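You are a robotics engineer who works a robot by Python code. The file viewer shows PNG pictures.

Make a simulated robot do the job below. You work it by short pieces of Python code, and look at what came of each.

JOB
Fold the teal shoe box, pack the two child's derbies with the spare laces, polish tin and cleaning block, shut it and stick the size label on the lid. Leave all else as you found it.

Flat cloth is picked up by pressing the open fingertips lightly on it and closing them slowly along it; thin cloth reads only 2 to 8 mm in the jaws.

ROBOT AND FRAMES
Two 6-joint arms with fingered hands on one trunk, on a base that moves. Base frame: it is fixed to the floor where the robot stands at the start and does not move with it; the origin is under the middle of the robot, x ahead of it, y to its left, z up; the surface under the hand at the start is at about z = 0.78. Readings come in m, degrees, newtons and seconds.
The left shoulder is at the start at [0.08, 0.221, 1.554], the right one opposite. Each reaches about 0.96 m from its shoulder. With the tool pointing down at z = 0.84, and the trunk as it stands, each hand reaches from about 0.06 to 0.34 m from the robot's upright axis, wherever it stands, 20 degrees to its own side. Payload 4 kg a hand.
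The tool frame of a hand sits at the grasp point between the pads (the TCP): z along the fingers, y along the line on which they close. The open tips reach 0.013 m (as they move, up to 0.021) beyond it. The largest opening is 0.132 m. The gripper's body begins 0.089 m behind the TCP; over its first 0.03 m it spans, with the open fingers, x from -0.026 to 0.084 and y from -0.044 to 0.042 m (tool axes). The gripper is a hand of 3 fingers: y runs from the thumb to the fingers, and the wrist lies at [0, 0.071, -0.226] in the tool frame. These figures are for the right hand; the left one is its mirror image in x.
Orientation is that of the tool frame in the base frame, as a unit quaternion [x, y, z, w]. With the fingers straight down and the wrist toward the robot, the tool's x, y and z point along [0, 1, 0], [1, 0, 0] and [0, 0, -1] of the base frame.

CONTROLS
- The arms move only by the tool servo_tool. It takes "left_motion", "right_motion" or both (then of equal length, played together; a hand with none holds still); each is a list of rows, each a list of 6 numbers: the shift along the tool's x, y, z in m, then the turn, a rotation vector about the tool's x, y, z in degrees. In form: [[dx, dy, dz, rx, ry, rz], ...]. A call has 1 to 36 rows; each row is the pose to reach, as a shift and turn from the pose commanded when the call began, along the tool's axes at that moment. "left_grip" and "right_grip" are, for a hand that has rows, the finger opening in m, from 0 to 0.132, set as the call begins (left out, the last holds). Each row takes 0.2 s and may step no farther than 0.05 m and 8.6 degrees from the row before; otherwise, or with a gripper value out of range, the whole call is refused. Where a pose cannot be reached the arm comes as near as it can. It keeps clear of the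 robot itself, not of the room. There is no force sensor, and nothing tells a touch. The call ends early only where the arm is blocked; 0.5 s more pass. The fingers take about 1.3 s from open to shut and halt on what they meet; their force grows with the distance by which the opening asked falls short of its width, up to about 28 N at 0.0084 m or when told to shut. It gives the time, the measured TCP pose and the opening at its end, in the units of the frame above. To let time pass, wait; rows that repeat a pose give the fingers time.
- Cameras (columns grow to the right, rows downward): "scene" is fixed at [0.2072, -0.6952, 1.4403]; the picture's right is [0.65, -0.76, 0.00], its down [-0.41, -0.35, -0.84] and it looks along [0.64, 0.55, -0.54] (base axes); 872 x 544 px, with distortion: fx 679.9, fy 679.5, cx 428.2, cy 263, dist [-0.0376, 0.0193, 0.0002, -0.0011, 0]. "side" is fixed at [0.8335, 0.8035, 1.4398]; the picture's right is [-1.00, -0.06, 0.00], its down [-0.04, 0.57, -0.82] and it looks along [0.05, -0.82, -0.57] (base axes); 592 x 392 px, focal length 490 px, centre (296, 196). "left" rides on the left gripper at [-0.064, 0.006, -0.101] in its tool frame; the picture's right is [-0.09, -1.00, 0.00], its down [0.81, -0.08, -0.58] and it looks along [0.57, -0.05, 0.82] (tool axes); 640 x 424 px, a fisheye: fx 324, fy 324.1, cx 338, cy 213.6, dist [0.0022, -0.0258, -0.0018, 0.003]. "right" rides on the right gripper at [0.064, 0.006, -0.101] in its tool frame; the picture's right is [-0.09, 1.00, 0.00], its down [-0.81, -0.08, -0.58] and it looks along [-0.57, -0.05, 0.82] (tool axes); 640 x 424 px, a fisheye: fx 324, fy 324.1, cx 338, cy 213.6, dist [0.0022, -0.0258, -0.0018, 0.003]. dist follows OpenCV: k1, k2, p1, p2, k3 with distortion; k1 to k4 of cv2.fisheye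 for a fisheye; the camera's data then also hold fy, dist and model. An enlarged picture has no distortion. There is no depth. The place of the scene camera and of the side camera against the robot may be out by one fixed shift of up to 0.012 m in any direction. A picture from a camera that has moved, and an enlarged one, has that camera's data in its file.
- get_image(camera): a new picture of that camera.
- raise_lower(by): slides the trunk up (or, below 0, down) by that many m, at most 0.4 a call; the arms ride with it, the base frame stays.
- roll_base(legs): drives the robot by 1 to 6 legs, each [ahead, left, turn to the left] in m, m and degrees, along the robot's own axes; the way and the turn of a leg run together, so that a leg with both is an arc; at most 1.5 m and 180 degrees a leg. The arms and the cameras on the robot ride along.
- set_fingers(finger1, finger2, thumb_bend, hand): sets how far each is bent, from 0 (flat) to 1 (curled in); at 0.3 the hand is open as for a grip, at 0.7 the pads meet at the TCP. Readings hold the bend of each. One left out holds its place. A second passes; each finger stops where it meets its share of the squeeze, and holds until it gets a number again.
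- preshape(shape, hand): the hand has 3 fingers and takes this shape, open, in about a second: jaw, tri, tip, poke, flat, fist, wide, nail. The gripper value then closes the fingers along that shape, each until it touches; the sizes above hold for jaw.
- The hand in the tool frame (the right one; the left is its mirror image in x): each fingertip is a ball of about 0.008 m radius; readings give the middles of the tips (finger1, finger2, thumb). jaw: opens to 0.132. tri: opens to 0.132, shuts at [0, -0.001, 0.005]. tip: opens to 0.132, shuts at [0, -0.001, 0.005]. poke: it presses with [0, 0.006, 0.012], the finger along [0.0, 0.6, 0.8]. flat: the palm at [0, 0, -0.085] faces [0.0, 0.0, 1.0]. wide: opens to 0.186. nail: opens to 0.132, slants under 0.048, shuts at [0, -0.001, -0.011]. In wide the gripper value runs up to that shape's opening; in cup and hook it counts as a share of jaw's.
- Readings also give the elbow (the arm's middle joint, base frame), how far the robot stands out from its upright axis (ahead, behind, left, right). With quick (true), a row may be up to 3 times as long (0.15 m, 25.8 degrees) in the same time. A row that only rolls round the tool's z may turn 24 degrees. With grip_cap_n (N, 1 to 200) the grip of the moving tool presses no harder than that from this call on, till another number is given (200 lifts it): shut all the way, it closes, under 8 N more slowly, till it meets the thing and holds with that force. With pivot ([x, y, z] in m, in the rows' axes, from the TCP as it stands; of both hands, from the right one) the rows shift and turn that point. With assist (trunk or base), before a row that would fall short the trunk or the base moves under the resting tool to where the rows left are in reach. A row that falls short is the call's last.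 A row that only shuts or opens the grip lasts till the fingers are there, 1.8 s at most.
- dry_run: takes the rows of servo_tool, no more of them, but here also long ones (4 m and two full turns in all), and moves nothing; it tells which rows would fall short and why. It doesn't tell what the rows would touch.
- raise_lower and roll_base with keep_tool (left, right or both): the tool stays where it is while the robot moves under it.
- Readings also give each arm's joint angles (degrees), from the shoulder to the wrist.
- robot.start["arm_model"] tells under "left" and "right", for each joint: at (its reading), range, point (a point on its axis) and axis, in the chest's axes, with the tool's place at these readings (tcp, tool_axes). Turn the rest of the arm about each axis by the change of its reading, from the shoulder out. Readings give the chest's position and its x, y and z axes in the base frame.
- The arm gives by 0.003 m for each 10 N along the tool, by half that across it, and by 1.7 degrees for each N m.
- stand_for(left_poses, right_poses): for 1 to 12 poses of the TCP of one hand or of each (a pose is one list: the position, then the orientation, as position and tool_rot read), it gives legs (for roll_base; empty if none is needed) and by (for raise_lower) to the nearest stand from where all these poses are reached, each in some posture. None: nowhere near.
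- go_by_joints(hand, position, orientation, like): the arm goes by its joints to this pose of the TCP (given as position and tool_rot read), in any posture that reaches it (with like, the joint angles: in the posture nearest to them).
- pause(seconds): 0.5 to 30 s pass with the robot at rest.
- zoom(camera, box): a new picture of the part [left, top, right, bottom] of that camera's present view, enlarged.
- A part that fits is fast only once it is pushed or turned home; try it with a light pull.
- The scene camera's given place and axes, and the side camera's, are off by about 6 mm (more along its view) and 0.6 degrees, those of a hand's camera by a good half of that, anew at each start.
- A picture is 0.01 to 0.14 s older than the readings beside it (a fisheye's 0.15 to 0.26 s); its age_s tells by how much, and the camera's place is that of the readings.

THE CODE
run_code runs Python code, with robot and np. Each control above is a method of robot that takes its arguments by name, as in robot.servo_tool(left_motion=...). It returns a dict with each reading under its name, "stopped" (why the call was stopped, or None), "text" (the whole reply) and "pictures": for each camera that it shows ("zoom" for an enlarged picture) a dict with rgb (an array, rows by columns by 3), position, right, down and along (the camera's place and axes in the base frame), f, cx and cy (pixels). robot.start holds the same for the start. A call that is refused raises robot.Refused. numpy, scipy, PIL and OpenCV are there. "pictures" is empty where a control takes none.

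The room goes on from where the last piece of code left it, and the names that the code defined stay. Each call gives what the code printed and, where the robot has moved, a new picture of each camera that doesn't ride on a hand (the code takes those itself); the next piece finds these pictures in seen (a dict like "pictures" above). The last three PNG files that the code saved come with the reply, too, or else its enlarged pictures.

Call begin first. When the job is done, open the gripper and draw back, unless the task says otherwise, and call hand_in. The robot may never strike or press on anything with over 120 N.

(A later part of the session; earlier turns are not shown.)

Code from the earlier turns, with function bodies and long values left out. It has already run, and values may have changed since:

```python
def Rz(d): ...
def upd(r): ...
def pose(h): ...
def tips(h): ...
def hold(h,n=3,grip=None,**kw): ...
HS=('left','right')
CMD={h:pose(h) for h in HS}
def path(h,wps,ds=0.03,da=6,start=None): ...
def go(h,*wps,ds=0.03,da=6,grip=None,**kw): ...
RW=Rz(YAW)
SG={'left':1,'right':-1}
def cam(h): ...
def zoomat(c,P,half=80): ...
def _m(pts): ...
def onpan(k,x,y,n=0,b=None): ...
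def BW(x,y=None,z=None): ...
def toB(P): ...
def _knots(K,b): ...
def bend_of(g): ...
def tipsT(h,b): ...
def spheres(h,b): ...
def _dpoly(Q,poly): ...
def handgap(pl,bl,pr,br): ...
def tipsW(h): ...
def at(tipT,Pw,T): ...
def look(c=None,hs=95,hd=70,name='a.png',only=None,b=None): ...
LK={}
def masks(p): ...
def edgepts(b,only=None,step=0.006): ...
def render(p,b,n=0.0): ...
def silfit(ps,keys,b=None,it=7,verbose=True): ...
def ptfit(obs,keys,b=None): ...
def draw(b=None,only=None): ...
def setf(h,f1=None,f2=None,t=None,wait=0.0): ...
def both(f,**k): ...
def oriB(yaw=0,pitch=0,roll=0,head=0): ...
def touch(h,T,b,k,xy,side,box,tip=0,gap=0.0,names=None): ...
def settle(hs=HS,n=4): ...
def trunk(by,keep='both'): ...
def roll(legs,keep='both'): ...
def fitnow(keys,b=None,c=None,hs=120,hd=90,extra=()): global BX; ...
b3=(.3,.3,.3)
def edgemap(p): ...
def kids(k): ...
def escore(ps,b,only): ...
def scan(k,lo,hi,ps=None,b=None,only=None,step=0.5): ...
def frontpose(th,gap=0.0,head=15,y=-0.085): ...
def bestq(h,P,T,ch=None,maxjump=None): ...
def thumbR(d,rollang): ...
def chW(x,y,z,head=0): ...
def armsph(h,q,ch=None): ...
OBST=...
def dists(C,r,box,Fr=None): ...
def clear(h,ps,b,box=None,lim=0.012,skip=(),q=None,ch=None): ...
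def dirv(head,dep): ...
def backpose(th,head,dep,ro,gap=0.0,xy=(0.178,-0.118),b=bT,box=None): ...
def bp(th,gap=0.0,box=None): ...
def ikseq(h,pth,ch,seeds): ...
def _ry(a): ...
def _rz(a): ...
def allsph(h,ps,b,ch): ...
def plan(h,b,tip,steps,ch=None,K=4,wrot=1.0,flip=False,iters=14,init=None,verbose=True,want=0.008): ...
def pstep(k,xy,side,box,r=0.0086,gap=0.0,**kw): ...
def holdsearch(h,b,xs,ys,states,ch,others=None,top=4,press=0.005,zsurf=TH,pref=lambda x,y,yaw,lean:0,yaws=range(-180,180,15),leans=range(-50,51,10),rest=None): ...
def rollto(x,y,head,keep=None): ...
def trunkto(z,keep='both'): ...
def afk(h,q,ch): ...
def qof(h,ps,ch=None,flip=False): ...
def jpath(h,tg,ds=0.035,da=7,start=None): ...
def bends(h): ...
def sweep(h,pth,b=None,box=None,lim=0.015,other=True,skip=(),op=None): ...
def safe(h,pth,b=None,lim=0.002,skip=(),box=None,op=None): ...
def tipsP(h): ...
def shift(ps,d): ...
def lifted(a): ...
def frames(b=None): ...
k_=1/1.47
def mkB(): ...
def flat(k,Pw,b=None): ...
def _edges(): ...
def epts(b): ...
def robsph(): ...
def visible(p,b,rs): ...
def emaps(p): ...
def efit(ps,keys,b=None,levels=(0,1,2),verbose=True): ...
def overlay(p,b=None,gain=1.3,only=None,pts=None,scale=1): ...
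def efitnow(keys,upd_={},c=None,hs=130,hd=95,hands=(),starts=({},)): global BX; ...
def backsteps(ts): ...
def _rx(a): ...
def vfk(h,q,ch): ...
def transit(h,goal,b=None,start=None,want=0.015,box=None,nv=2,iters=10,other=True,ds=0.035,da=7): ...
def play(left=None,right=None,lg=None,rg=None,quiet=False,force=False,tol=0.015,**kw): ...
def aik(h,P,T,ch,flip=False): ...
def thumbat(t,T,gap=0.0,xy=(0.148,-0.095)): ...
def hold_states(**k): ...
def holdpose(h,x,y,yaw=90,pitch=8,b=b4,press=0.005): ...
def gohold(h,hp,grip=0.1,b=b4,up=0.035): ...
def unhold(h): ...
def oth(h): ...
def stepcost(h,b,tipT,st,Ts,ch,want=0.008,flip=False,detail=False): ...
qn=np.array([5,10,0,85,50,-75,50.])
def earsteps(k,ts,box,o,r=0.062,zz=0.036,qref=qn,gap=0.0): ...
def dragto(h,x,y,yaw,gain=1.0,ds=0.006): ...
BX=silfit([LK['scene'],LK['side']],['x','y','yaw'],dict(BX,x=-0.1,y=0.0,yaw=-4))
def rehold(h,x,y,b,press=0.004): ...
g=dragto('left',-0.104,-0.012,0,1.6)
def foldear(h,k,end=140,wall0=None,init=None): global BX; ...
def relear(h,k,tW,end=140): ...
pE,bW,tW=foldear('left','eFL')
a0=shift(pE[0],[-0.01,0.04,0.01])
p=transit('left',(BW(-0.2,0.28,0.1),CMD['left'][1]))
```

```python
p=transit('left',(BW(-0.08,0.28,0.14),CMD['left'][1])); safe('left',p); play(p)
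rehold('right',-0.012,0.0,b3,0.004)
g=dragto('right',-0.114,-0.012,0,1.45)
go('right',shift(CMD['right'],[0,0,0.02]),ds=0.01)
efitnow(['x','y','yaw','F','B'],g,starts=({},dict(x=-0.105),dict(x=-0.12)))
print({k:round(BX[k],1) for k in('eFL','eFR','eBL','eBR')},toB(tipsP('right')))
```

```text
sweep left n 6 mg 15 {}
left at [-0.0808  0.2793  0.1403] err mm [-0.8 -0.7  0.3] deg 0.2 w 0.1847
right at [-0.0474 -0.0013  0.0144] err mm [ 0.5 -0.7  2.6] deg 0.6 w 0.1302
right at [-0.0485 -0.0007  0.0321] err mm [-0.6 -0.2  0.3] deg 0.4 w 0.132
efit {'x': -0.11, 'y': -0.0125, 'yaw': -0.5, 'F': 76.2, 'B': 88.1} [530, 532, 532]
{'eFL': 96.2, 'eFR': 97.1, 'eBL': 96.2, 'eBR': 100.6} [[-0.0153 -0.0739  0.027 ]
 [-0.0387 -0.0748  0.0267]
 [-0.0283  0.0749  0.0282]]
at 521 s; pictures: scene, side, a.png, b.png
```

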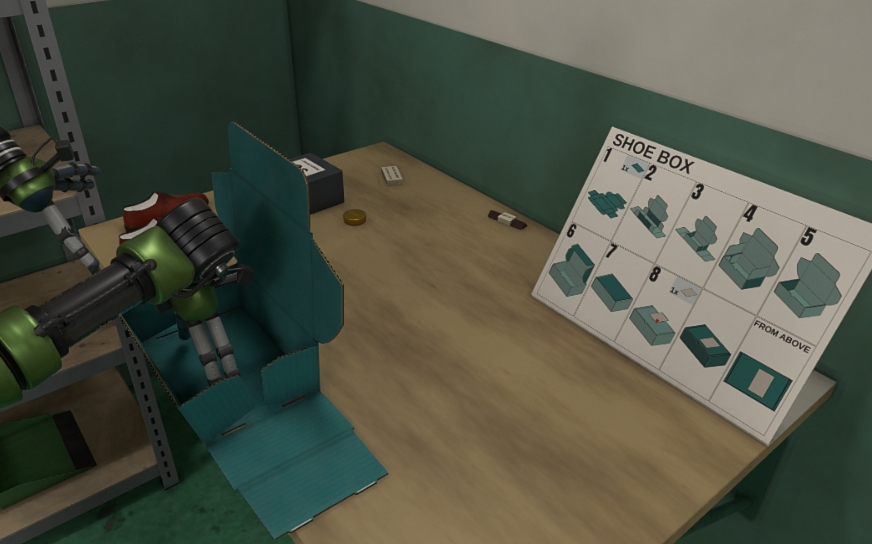

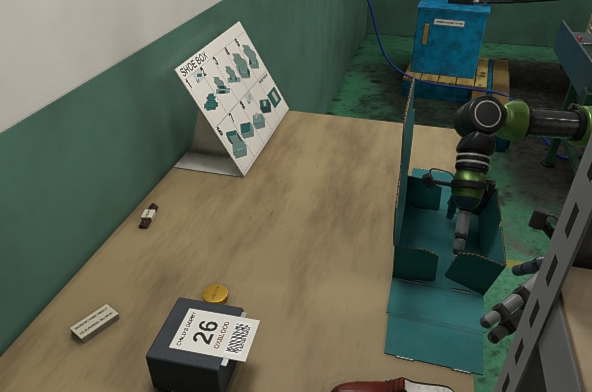

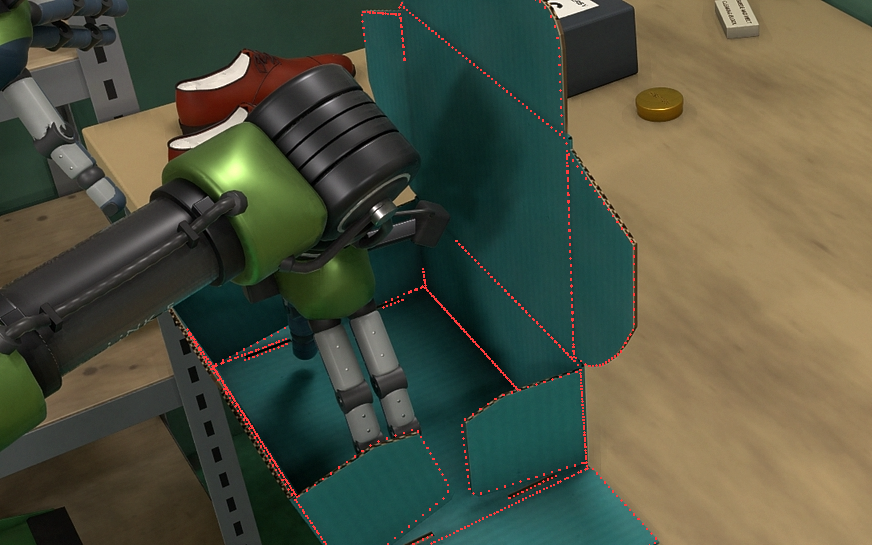

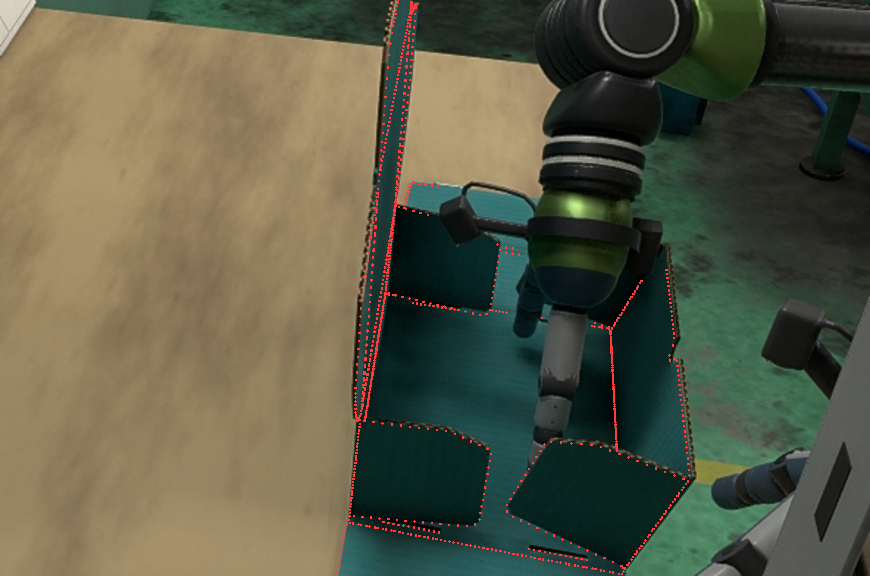

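```python
roll([[-0.06,0,0]]); trunk(-0.02); settle(HS,2)
rehold('right',-0.02,0.015,b3,0.007); print(toB(tipsP('right')),(pose('right')[0]-CMD['right'][0])*1000)
o=oth('left'); bW=bends('left'); tW=tips('left')[2]*[0,1,1]
st=[pstep('F',(-0.148,0.08),-1,dict(BX,F=t),gap=g_,on=('F',),other=o,tag=t,qref=qn) for t,g_ in((76,0.012),(76,0),(82,0),(88,0),(92,0),(95,0))]
pF,_,_=plan('left',bW,tW,st,K=1)
p=transit('left',pF[0],bW); safe('left',p,bW); play(p); play(path('left',pF[1:],ds=0.004))
efitnow(['x','y','yaw','F','eFL','eFR'],dict(F=91))
play(path('left',pF[-2::-1],ds=0.006))
efitnow(['x','y','yaw','F','eFL','eFR'],dict(F=85))
```

```text
roll None [-0.7381  0.0039  0.6181] [-0.0339, 0.1512, -10.4]
trunk None [-0.7372  0.0021  0.5999]
settle {'left': [-0.6, 0.6, 1.0], 'right': [0.1, 0.3, 1.9]}
[[-0.0081 -0.0618  0.0113]
 [-0.0318 -0.0616  0.01  ]
 [-0.0193  0.0887  0.0113]] [ 0.0695 -1.5978  6.7   ]
plan cost 0.01
  76 z [ 0.66 -0.15 -0.74] y [ 0.22  0.97 -0.  ] [  7  -6 100  54 -78  49] mg 23 {}
sweep left n 6 mg 22 {'F': (12, 'th.3tip', 5)}
left at [-0.0893  0.1772  0.0498] err mm [-2.  -0.1  0.4] deg 0.2 w 0.1847
left at [-0.0547  0.1749  0.0572] err mm [-0.5 -2.4 -0.1] deg 0.2 w 0.1839
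efit {'x': -0.1098, 'y': -0.0125, 'yaw': -0.7, 'F': 92.8, 'eFL': 96.4, 'eFR': 93.6} score 521
left at [-0.0878  0.1766  0.0488] err mm [ 0.5 -0.3 -0.6] deg 0.1 w 0.1834
efit {'x': -0.1095, 'y': -0.012, 'yaw': -0.7, 'F': 85.5, 'eFL': 97.3, 'eFR': 93.2} score 535
at 537 s; pictures: scene, side, a.png, b.png
```

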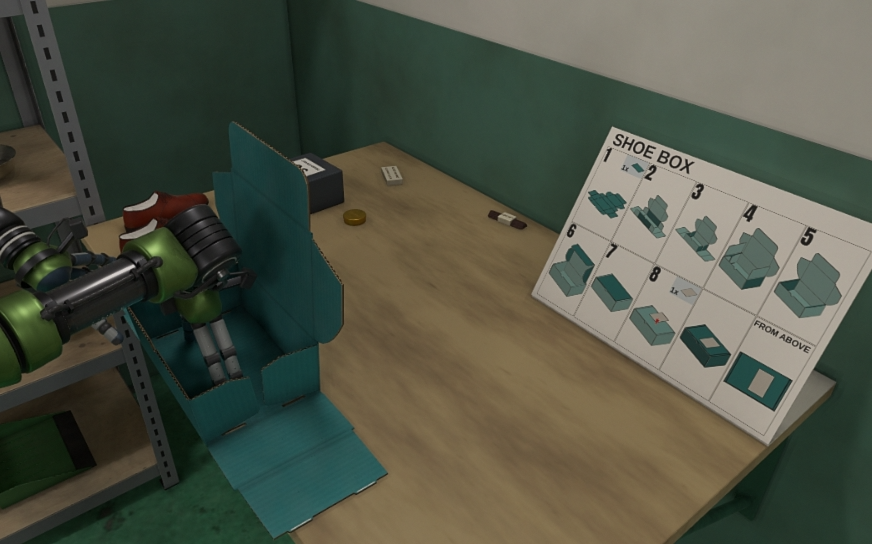

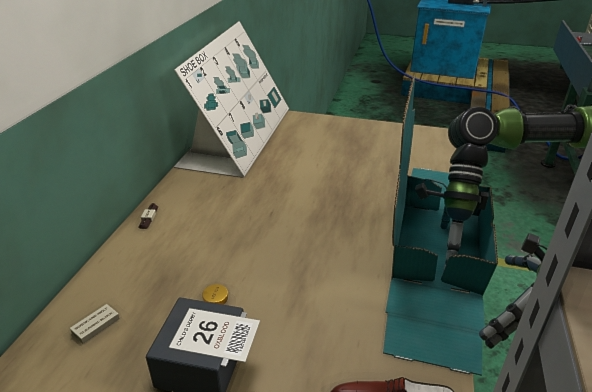

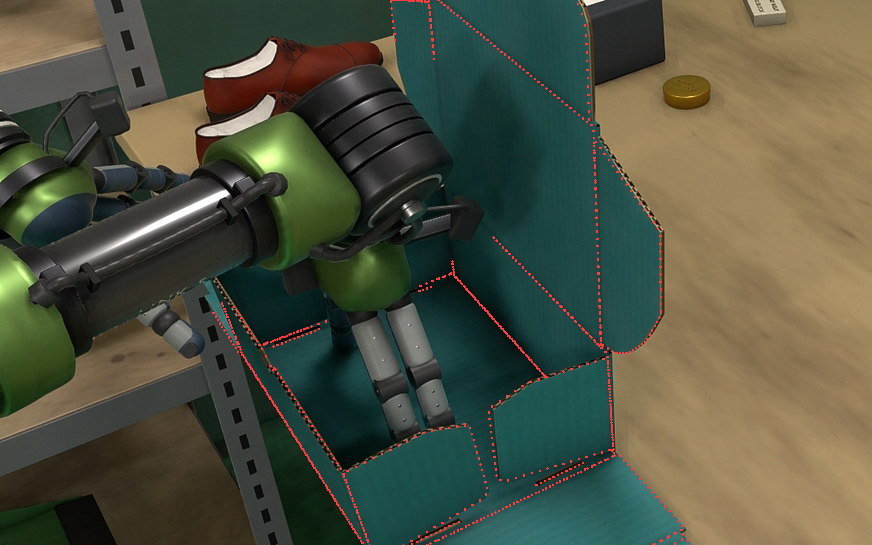

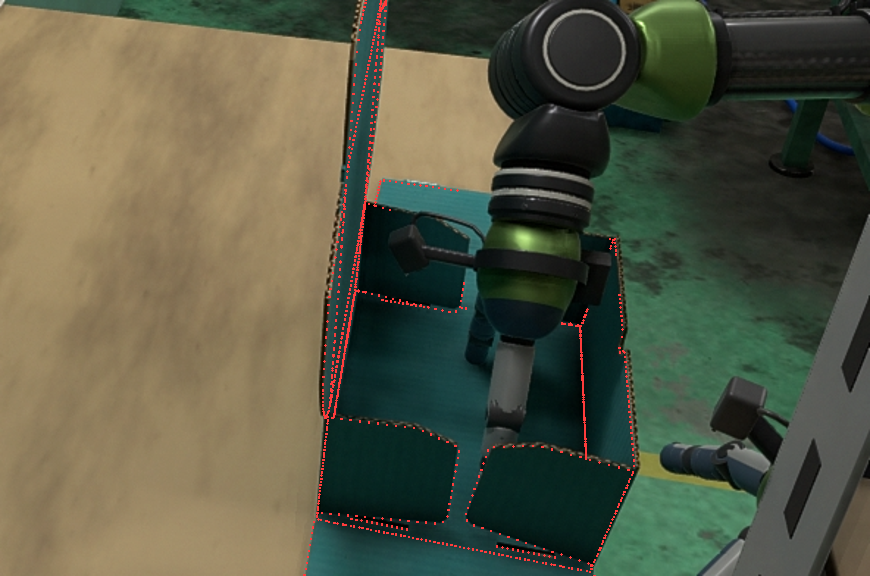

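```python
def sidesteps(n,ts,o,box=None,gap0=0.008):
    s=1 if n=='L' else -1; box=box or BX; out=[]
    for i,t in enumerate(ts):
        x=np.interp(t,[0,15,60],[-0.072,-0.070,-0.04]); 
        out.append(pstep('o'+n,(x,s*0.195),-1,dict(box,**{'o'+n:t}),gap=gap0 if i==0 else 0,on=('o'+n,'s'+n),other=o,tag=t))
    return out
st=sidesteps('L',[0]+list(range(0,92,7)),o)
pS,c,kS=plan('left',bW,tW,st,K=3,wrot=0.5,iters=16,verbose=2)
```

```text
plan cost 0.77
  0 z [ 0.46 -0.71 -0.52] y [-0.67  0.1  -0.73] [ 24   8  37 112 -75  67] mg 15 {'table': (3, 'th.3tip')}
  0 z [ 0.46 -0.71 -0.52] y [-0.67  0.1  -0.74] [ 24   6  42 111 -74  70] mg 20 {'table': (3, 'th.3tip'), 'oL': (0, 'th.3tip'), 'sL': (5, 'th.3')}
  7 z [ 0.47 -0.72 -0.52] y [-0.67  0.1  -0.74] [ 24   5  45 111 -73  72] mg 23 {'table': (2, 'th.3tip'), 'oL': (0, 'th.3tip'), 'sL': (5, 'th.3')}
  14 z [ 0.47 -0.72 -0.52] y [-0.67  0.1  -0.74] [ 24   4  49 110 -72  74] mg 27 {'table': (4, 'th.3tip'), 'oL': (0, 'th.3tip'), 'sL': (6, 'th.3')}
  21 z [ 0.47 -0.72 -0.52] y [-0.67  0.1  -0.74] [ 24   3  51 110 -71  76] mg 29 {'oL': (0, 'th.3tip'), 'sL': (7, 'th.3')}
  28 z [ 0.47 -0.72 -0.52] y [-0.66  0.1  -0.74] [ 23   2  54 110 -70  77] mg 32 {'oL': (0, 'th.3tip')}
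  35 z [ 0.47 -0.72 -0.52] y [-0.66  0.1  -0.74] [ 22   2  56 110 -69  78] mg 34 {'oL': (0, 'th.3tip')}
  42 z [ 0.47 -0.72 -0.52] y [-0.66  0.1  -0.74] [ 21   1  58 110 -68  80] mg 36 {'oL': (0, 'th.3tip')}
  49 z [ 0.47 -0.72 -0.52] y [-0.66  0.1  -0.74] [ 20   1  60 110 -66  81] mg 36 {'oL': (0, 'th.3tip')}
  56 z [ 0.47 -0.72 -0.52] y [-0.66  0.1  -0.74] [ 19   1  62 110 -65  82] mg 34 {'oL': (0, 'th.3tip')}
  63 z [ 0.47 -0.72 -0.52] y [-0.66  0.1  -0.74] [ 18   0  63 110 -63  83] mg 32 {'oL': (0, 'th.3tip')}
  70 z [ 0.47 -0.71 -0.52] y [-0.67  0.1  -0.74] [ 16  -1  65 110 -62  83] mg 30 {'oL': (0, 'th.3tip')}
  77 z [ 0.47 -0.71 -0.52] y [-0.67  0.1  -0.74] [ 15  -2  67 111 -60  84] mg 28 {'oL': (0, 'th.3tip')}
  84 z [ 0.47 -0.71 -0.52] y [-0.67  0.1  -0.74] [ 14  -2  68 111 -59  84] mg 27 {'oL': (0, 'th.3tip')}
  91 z [ 0.47 -0.71 -0.52] y [-0.67  0.1  -0.74] [ 12  -3  69 112 -57  84] mg 26 {'eFL': (8, 'th.3tip'), 'oL': (0, 'th.3tip')}
at 537 s; pictures: none, as the robot has not moved
```

```python
a0=shift(pS[0],[-0.04,0.015,-0.004])
p=transit('left',a0,bW,iters=14); p+=path('left',[pS[0]],start=a0,ds=0.01); safe('left',p,bW,lim=0.001); play(p[:-5]); settle('left',2); play(p[-5:])
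play(path('left',pS[1:8],ds=0.006))
efitnow(['x','y','yaw','oL','sL'],dict(oL=38),hands=('left',),starts=({},dict(oL=30)))
```

```text
sweep left n 21 mg 15 {'oL': (8, 'th.3tip', 20), 'sL': (11, 'th.3', 20), 'table': (3, 'th.3tip', 20), 'iL': (14, 'th.3', 20)}
left at [-0.1739  0.2099 -0.1024] err mm [ 0.1 -0.4  0.4] deg 0.1 w 0.1834
settle {'left': [-0.6, -1.0, 0.1]}
left at [-0.1345  0.1956 -0.0998] err mm [-0.5  0.3 -1. ] deg 0.3 w 0.1834
left at [-0.1124  0.187  -0.0445] err mm [ 0.7  1.9 -0.4] deg 0.5 w 0.1834
efit {'x': -0.1095, 'y': -0.012, 'yaw': -0.7, 'oL': 44.0, 'sL': -1.7} [662, 662]
at 548 s; pictures: scene, side, a.png, b.png, c.png
```

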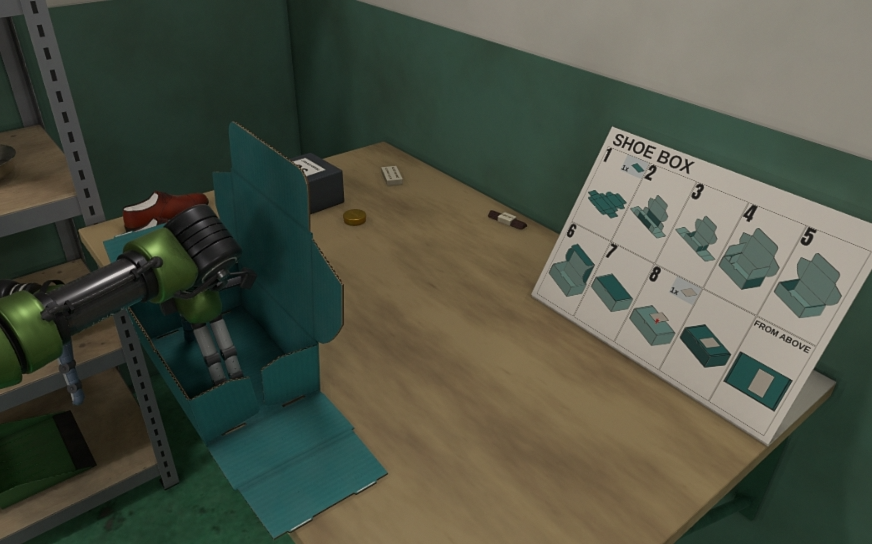

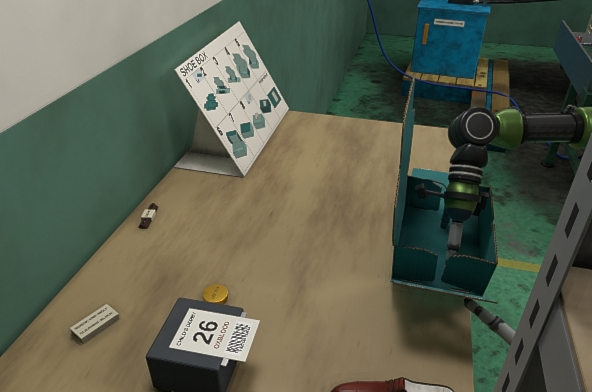

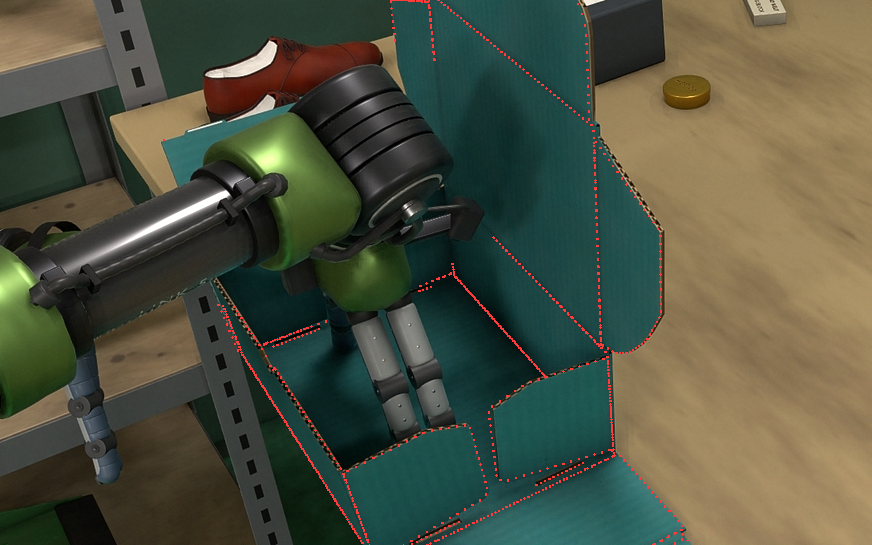

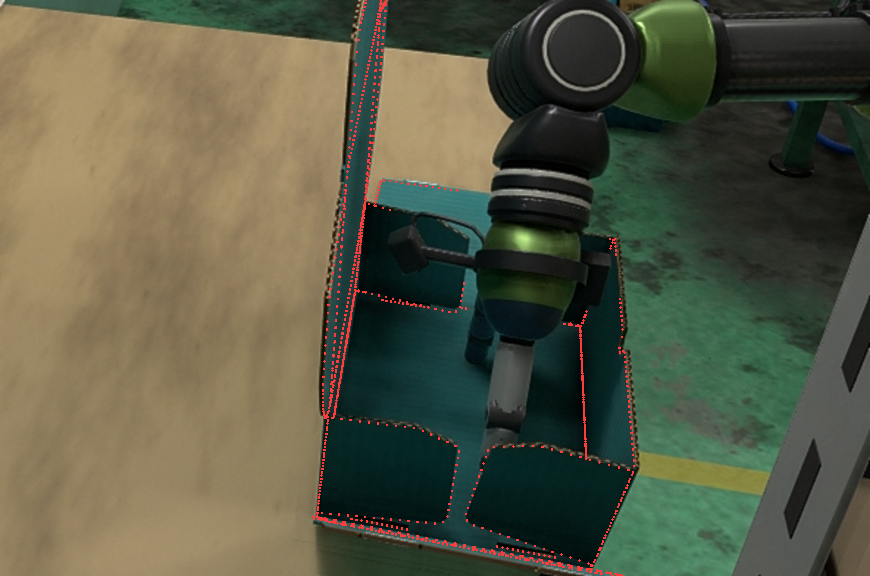

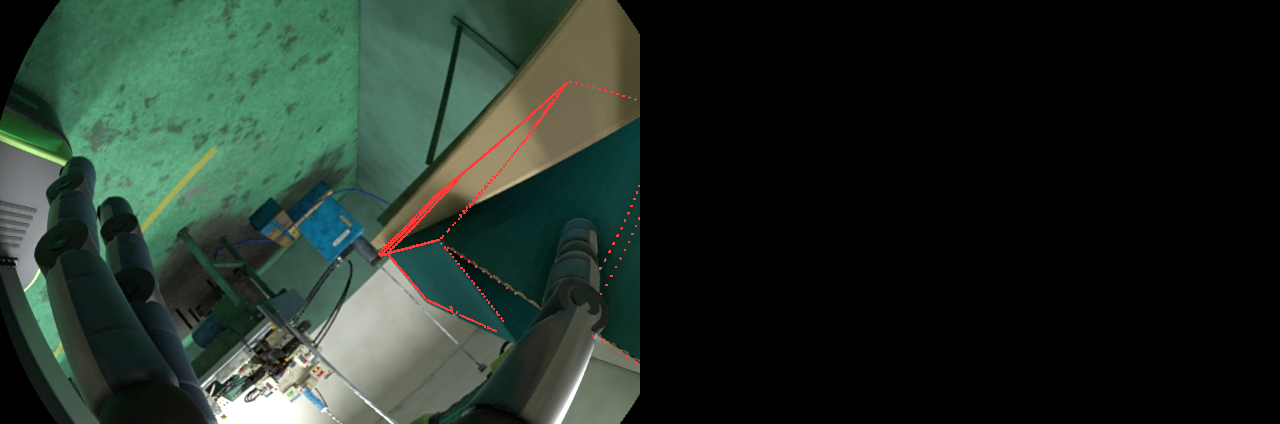

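```python
play(path('left',pS[8:],ds=0.006))
efitnow(['x','y','yaw','oL','sL','F','B'],dict(oL=89,sL=0),hands=())
overlay(LK['side'],scale=1.47).save('c.png')
play(path('left',pS[-2:6:-1],ds=0.008))
efitnow(['x','y','yaw','oL','sL','F','B'],dict(),hands=(),starts=(dict(oL=52),dict(oL=62)))
```

```text
left at [-0.102   0.1387 -0.0143] err mm [-0.3  1.2 -0.4] deg 0.5 w 0.1853
efit {'x': -0.1095, 'y': -0.012, 'yaw': -0.7, 'oL': 89.7, 'sL': 4.8, 'F': 85.5, 'B': 88.1} score 430
left at [-0.1124  0.186  -0.0452] err mm [ 0.6  1.  -1.1] deg 0.3 w 0.1858
efit {'x': -0.1095, 'y': -0.012, 'yaw': -0.7, 'oL': 92.6, 'sL': -54.1, 'F': 85.5, 'B': 88.1} [515, 496]
at 555 s; pictures: scene, side, c.png, a.png, b.png
```

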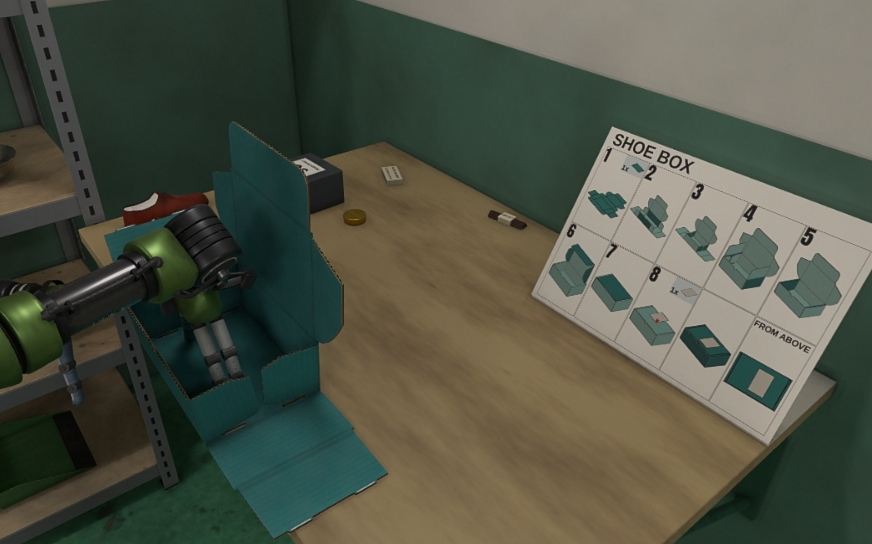

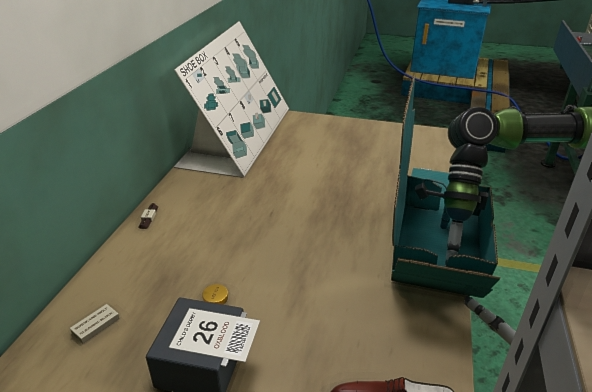

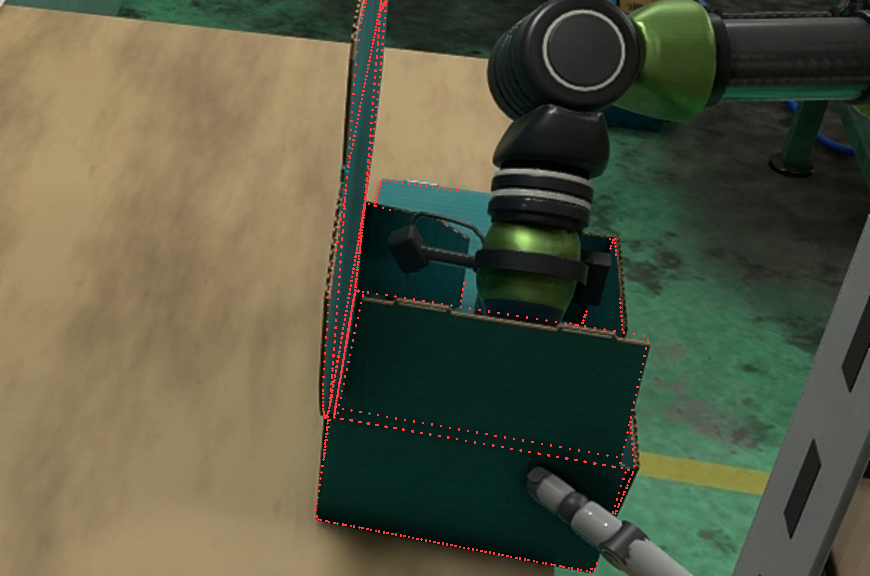

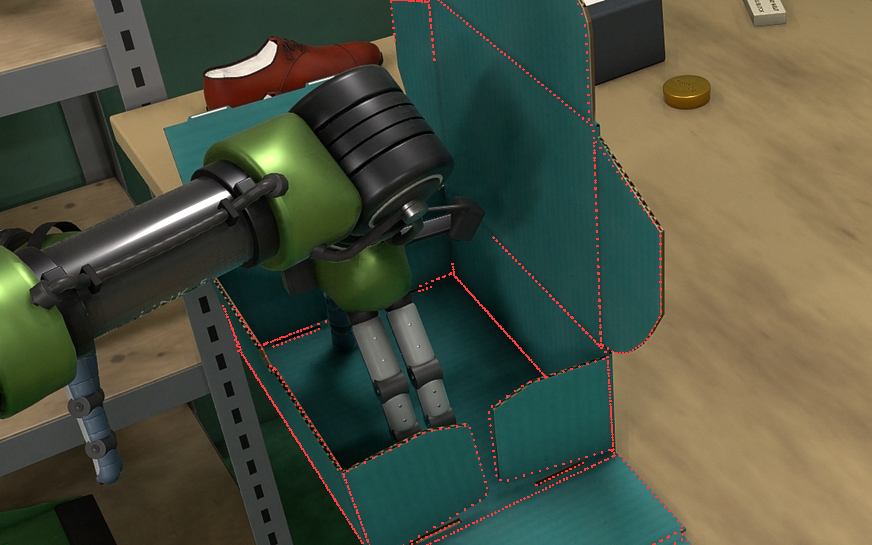

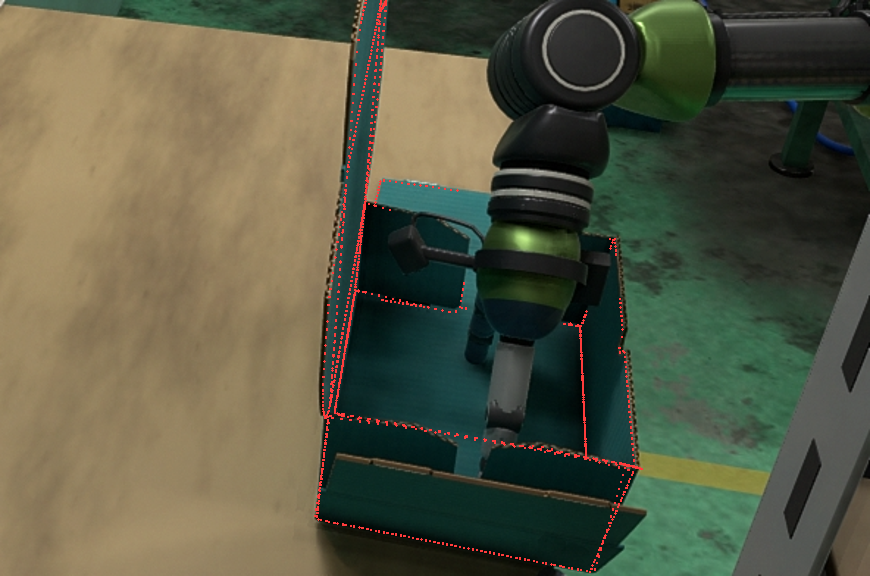

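```python
BX=ptfit([(LK['side'],(647*k_,511*k_),'iL',(-76,299.5)),(LK['side'],(337*k_,456*k_),'iL',(76,299.5)),(LK['scene'],(165,127),'iL',(-76,299.5))],['oL'],dict(BX,oL=53,sL=0))
def lift_out(h,side=None):
    s=SG[h]; go(h,shift(CMD[h],[0,0,0.03]),ds=0.012,quiet=True)
    P=toB(CMD[h][0]); u=(BW(P[0]-0.005,P[1],0.125),oriB(s*90,10)); p=path(h,[u]); safe(h,p,skip=('base','table')); play(**{h:p},quiet=True)
def park(h,goal=None,b=None):
    goal=goal or (BW(-0.12,SG[h]*0.30,0.17),oriB(SG[h]*85,35)); p=transit(h,goal,b,iters=14); safe(h,p,b); play(**{h:p})
go('left',shift(CMD['left'],[-0.05,0.03,0]),ds=0.02)
lift_out('right'); park('right',(BW(-0.1,-0.3,0.15),oriB(-85,35)))
upd(robot.preshape(shape='jaw',hand='left')); hold('left',3,0.132)
upd(robot.preshape(shape='wide',hand='right')); hold('right',3,0.186)
hp=holdpose('left',-0.02,-0.015,90,0,b3,0.007); print(clear('left',hp,b3,lim=0.02))
gohold('left',hp,0.132,b3); print(toB(tipsP('left')),(pose('left')[0]-CMD['left'][0])*1000)
efitnow(['x','y','yaw','F','B'])
o=oth('right'); bW=bends('right'); tW=tips('right')[2]*[0,1,1]
def mirror(T):
    M=RW@Rz(BX['yaw']); return M@np.diag([1,-1,1])@M.T@T@np.diag([-1,1,1])
st=sidesteps('R',[0]+list(range(0,92,7)),o)
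pS,c,kS=plan('right',bW,tW,st,K=3,wrot=0.5,iters=12,init=[mirror(pS[0][1])])
```

```text
{'oL': 54.6275} res px [ 0.   0.2  0.  -0.8 -2.2  1.9]
left at [-0.1625  0.2151 -0.0443] err mm [ 0.5  0.1 -0.2] deg 0.4 w 0.1858
sweep right n 3 mg 28 {}
sweep right n 11 mg 12 {}
right at [-0.1031 -0.3007  0.1482] err mm [-3.1 -0.7 -1.8] deg 0.3 w 0.1313
{'table': (-4, 'f1.3tip'), 'base': (-7, 'f1.3tip'), 'lid': (17, 'cam')}
sweep left n 23 mg 18 {}
left at [-0.019  -0.0139  0.0439] err mm [1.  1.1 0.1] deg 0.2 w 0.1319
settle {'left': [0.3, 0.8, -0.4]}
left at [-0.0191 -0.0174  0.0136] err mm [ 0.9 -2.4  4.8] deg 0.3 w 0.1308
[[-0.007   0.0575  0.0086]
 [-0.031   0.0573  0.0099]
 [-0.0192 -0.0934  0.0091]] [ 0.4207 -2.5257  4.8   ]
efit {'x': -0.1092, 'y': -0.0128, 'yaw': -0.8, 'F': 85.4, 'B': 88.1} score 478
plan cost 0.11
  0 z [ 0.66  0.64 -0.4 ] y [-0.65  0.22 -0.73] [ 21   1  39 137 -68  61] mg 17 {'table': (8, 'th.3tip'), 'oR': (8, 'th.3tip')}
  42 z [ 0.66  0.64 -0.39] y [-0.64  0.22 -0.73] [ 17  -6  60 136 -57  70] mg 23 {'oR': (0, 'th.3tip')}
  91 z [ 0.67  0.64 -0.37] y [-0.63  0.24 -0.74] [  6  -8  68 146 -47  64] mg 18 {'eFR': (4, 'th.3tip'), 'oR': (0, 'th.3tip')}
at 577 s; pictures: scene, side, a.png, b.png
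```

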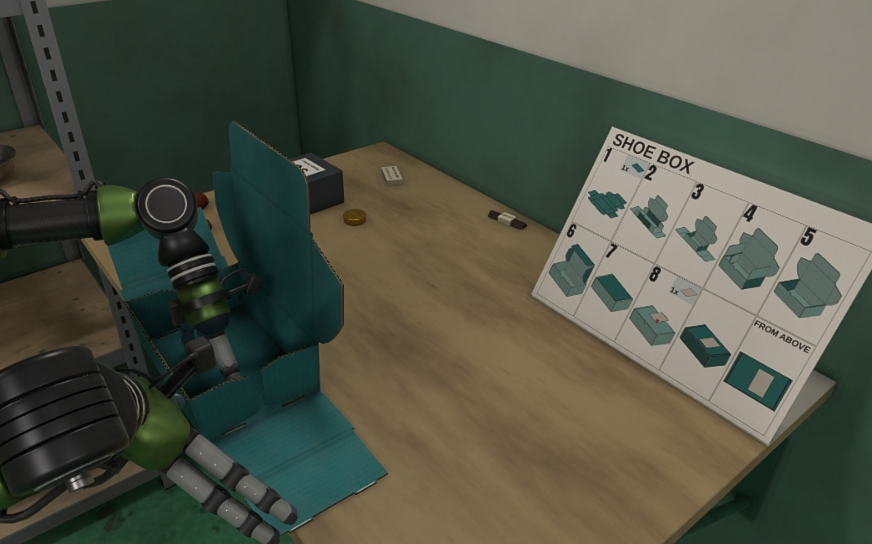

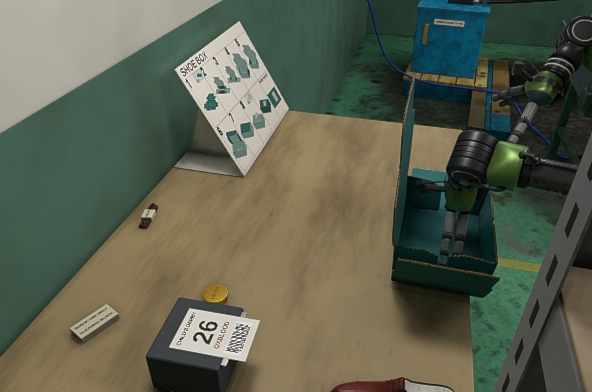

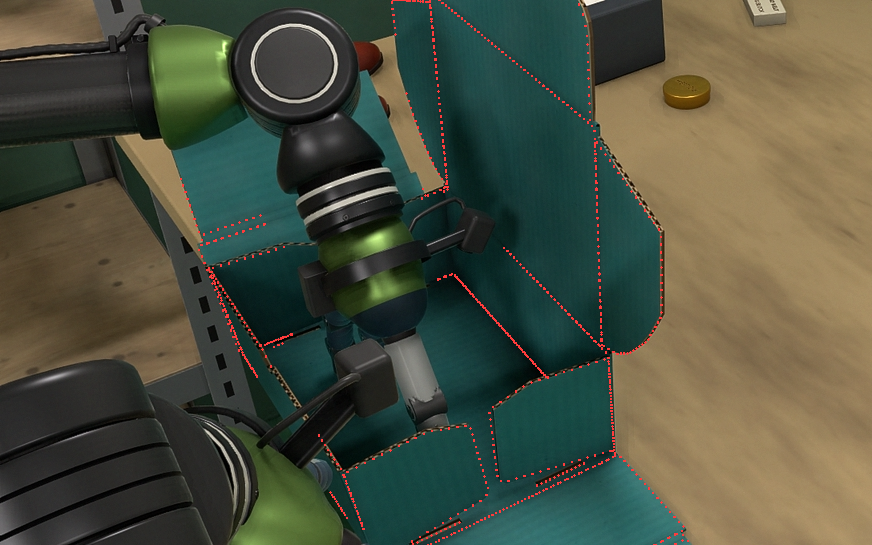

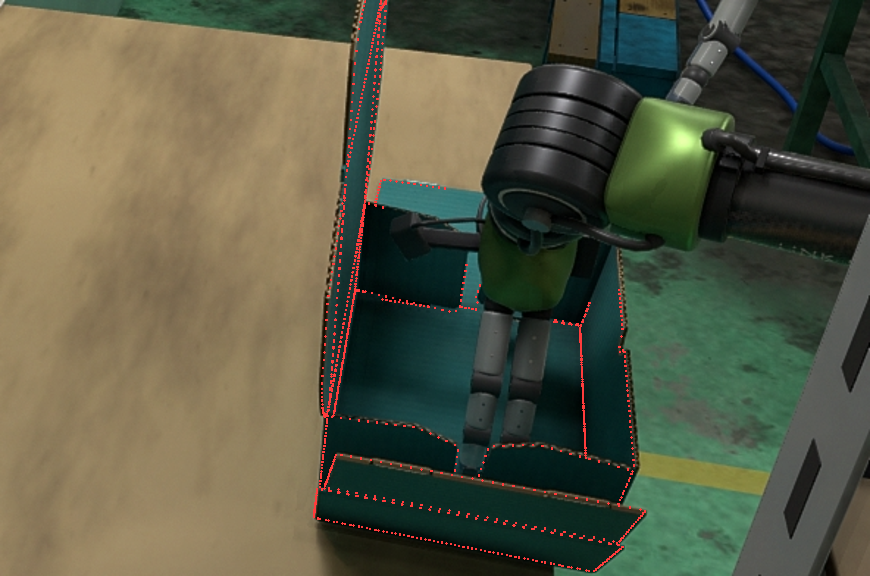

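```python
a0=shift(pS[0],[-0.04,-0.005,-0.006])
p=transit('right',a0,bW,iters=14); p2=path('right',[pS[0]],start=a0,ds=0.01); safe('right',p+p2,bW,lim=0.001); play(right=p); settle('right',2); play(right=p2)
play(right=path('right',pS[1:8],ds=0.006))
efitnow(['x','y','yaw','oR'],dict(oR=42))
assert abs(BX['oR']-42)<8 and abs(BX['yaw'])<3
play(right=path('right',pS[8:],ds=0.006))
efitnow(['x','y','yaw','oR','F','B'],dict(oR=89)); overlay(LK['scene'],gain=1.6).save('c.png')
play(right=path('right',pS[-2:6:-1],ds=0.008)); go('right',shift(CMD['right'],[-0.05,-0.02,0]),ds=0.02)
efitnow(['x','y','yaw','oR','F','B'],dict(oR=54))
```

```text
sweep right n 22 mg 15 {'oR': (8, 'th.3tip', 21), 'sR': (14, 'th.3', 21), 'table': (8, 'th.3tip', 21)}
right at [-0.1705 -0.1695 -0.1045] err mm [-1.2 -2.1 -0.5] deg 0.2 w 0.1859
settle {'right': [-1.2, -1.0, 0.1]}
right at [-0.1299 -0.163  -0.0988] err mm [-0.7 -0.6 -0.8] deg 0.4 w 0.1859
right at [-0.1082 -0.1517 -0.0441] err mm [ 0.5 -0.2 -1.2] deg 0.6 w 0.1859
efit {'x': -0.1095, 'y': -0.013, 'yaw': -0.9, 'oR': 45.3} score 556
right at [-0.094  -0.104  -0.0153] err mm [ 1.1 -1.6 -1.9] deg 0.6 w 0.1853
efit {'x': -0.1098, 'y': -0.013, 'yaw': -0.8, 'oR': 88.5, 'F': 85.9, 'B': 88.0} score 495
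right at [-0.1065 -0.1526 -0.044 ] err mm [ 1.7 -1.3 -1.1] deg 0.4 w 0.1842
right at [-0.1588 -0.1726 -0.0437] err mm [-0.6 -1.3 -0.8] deg 0.4 w 0.1842
efit {'x': -0.1092, 'y': -0.0125, 'yaw': -0.8, 'oR': 53.3, 'F': 85.4, 'B': 88.1} score 506
at 598 s; pictures: scene, side, c.png, a.png, b.png
```

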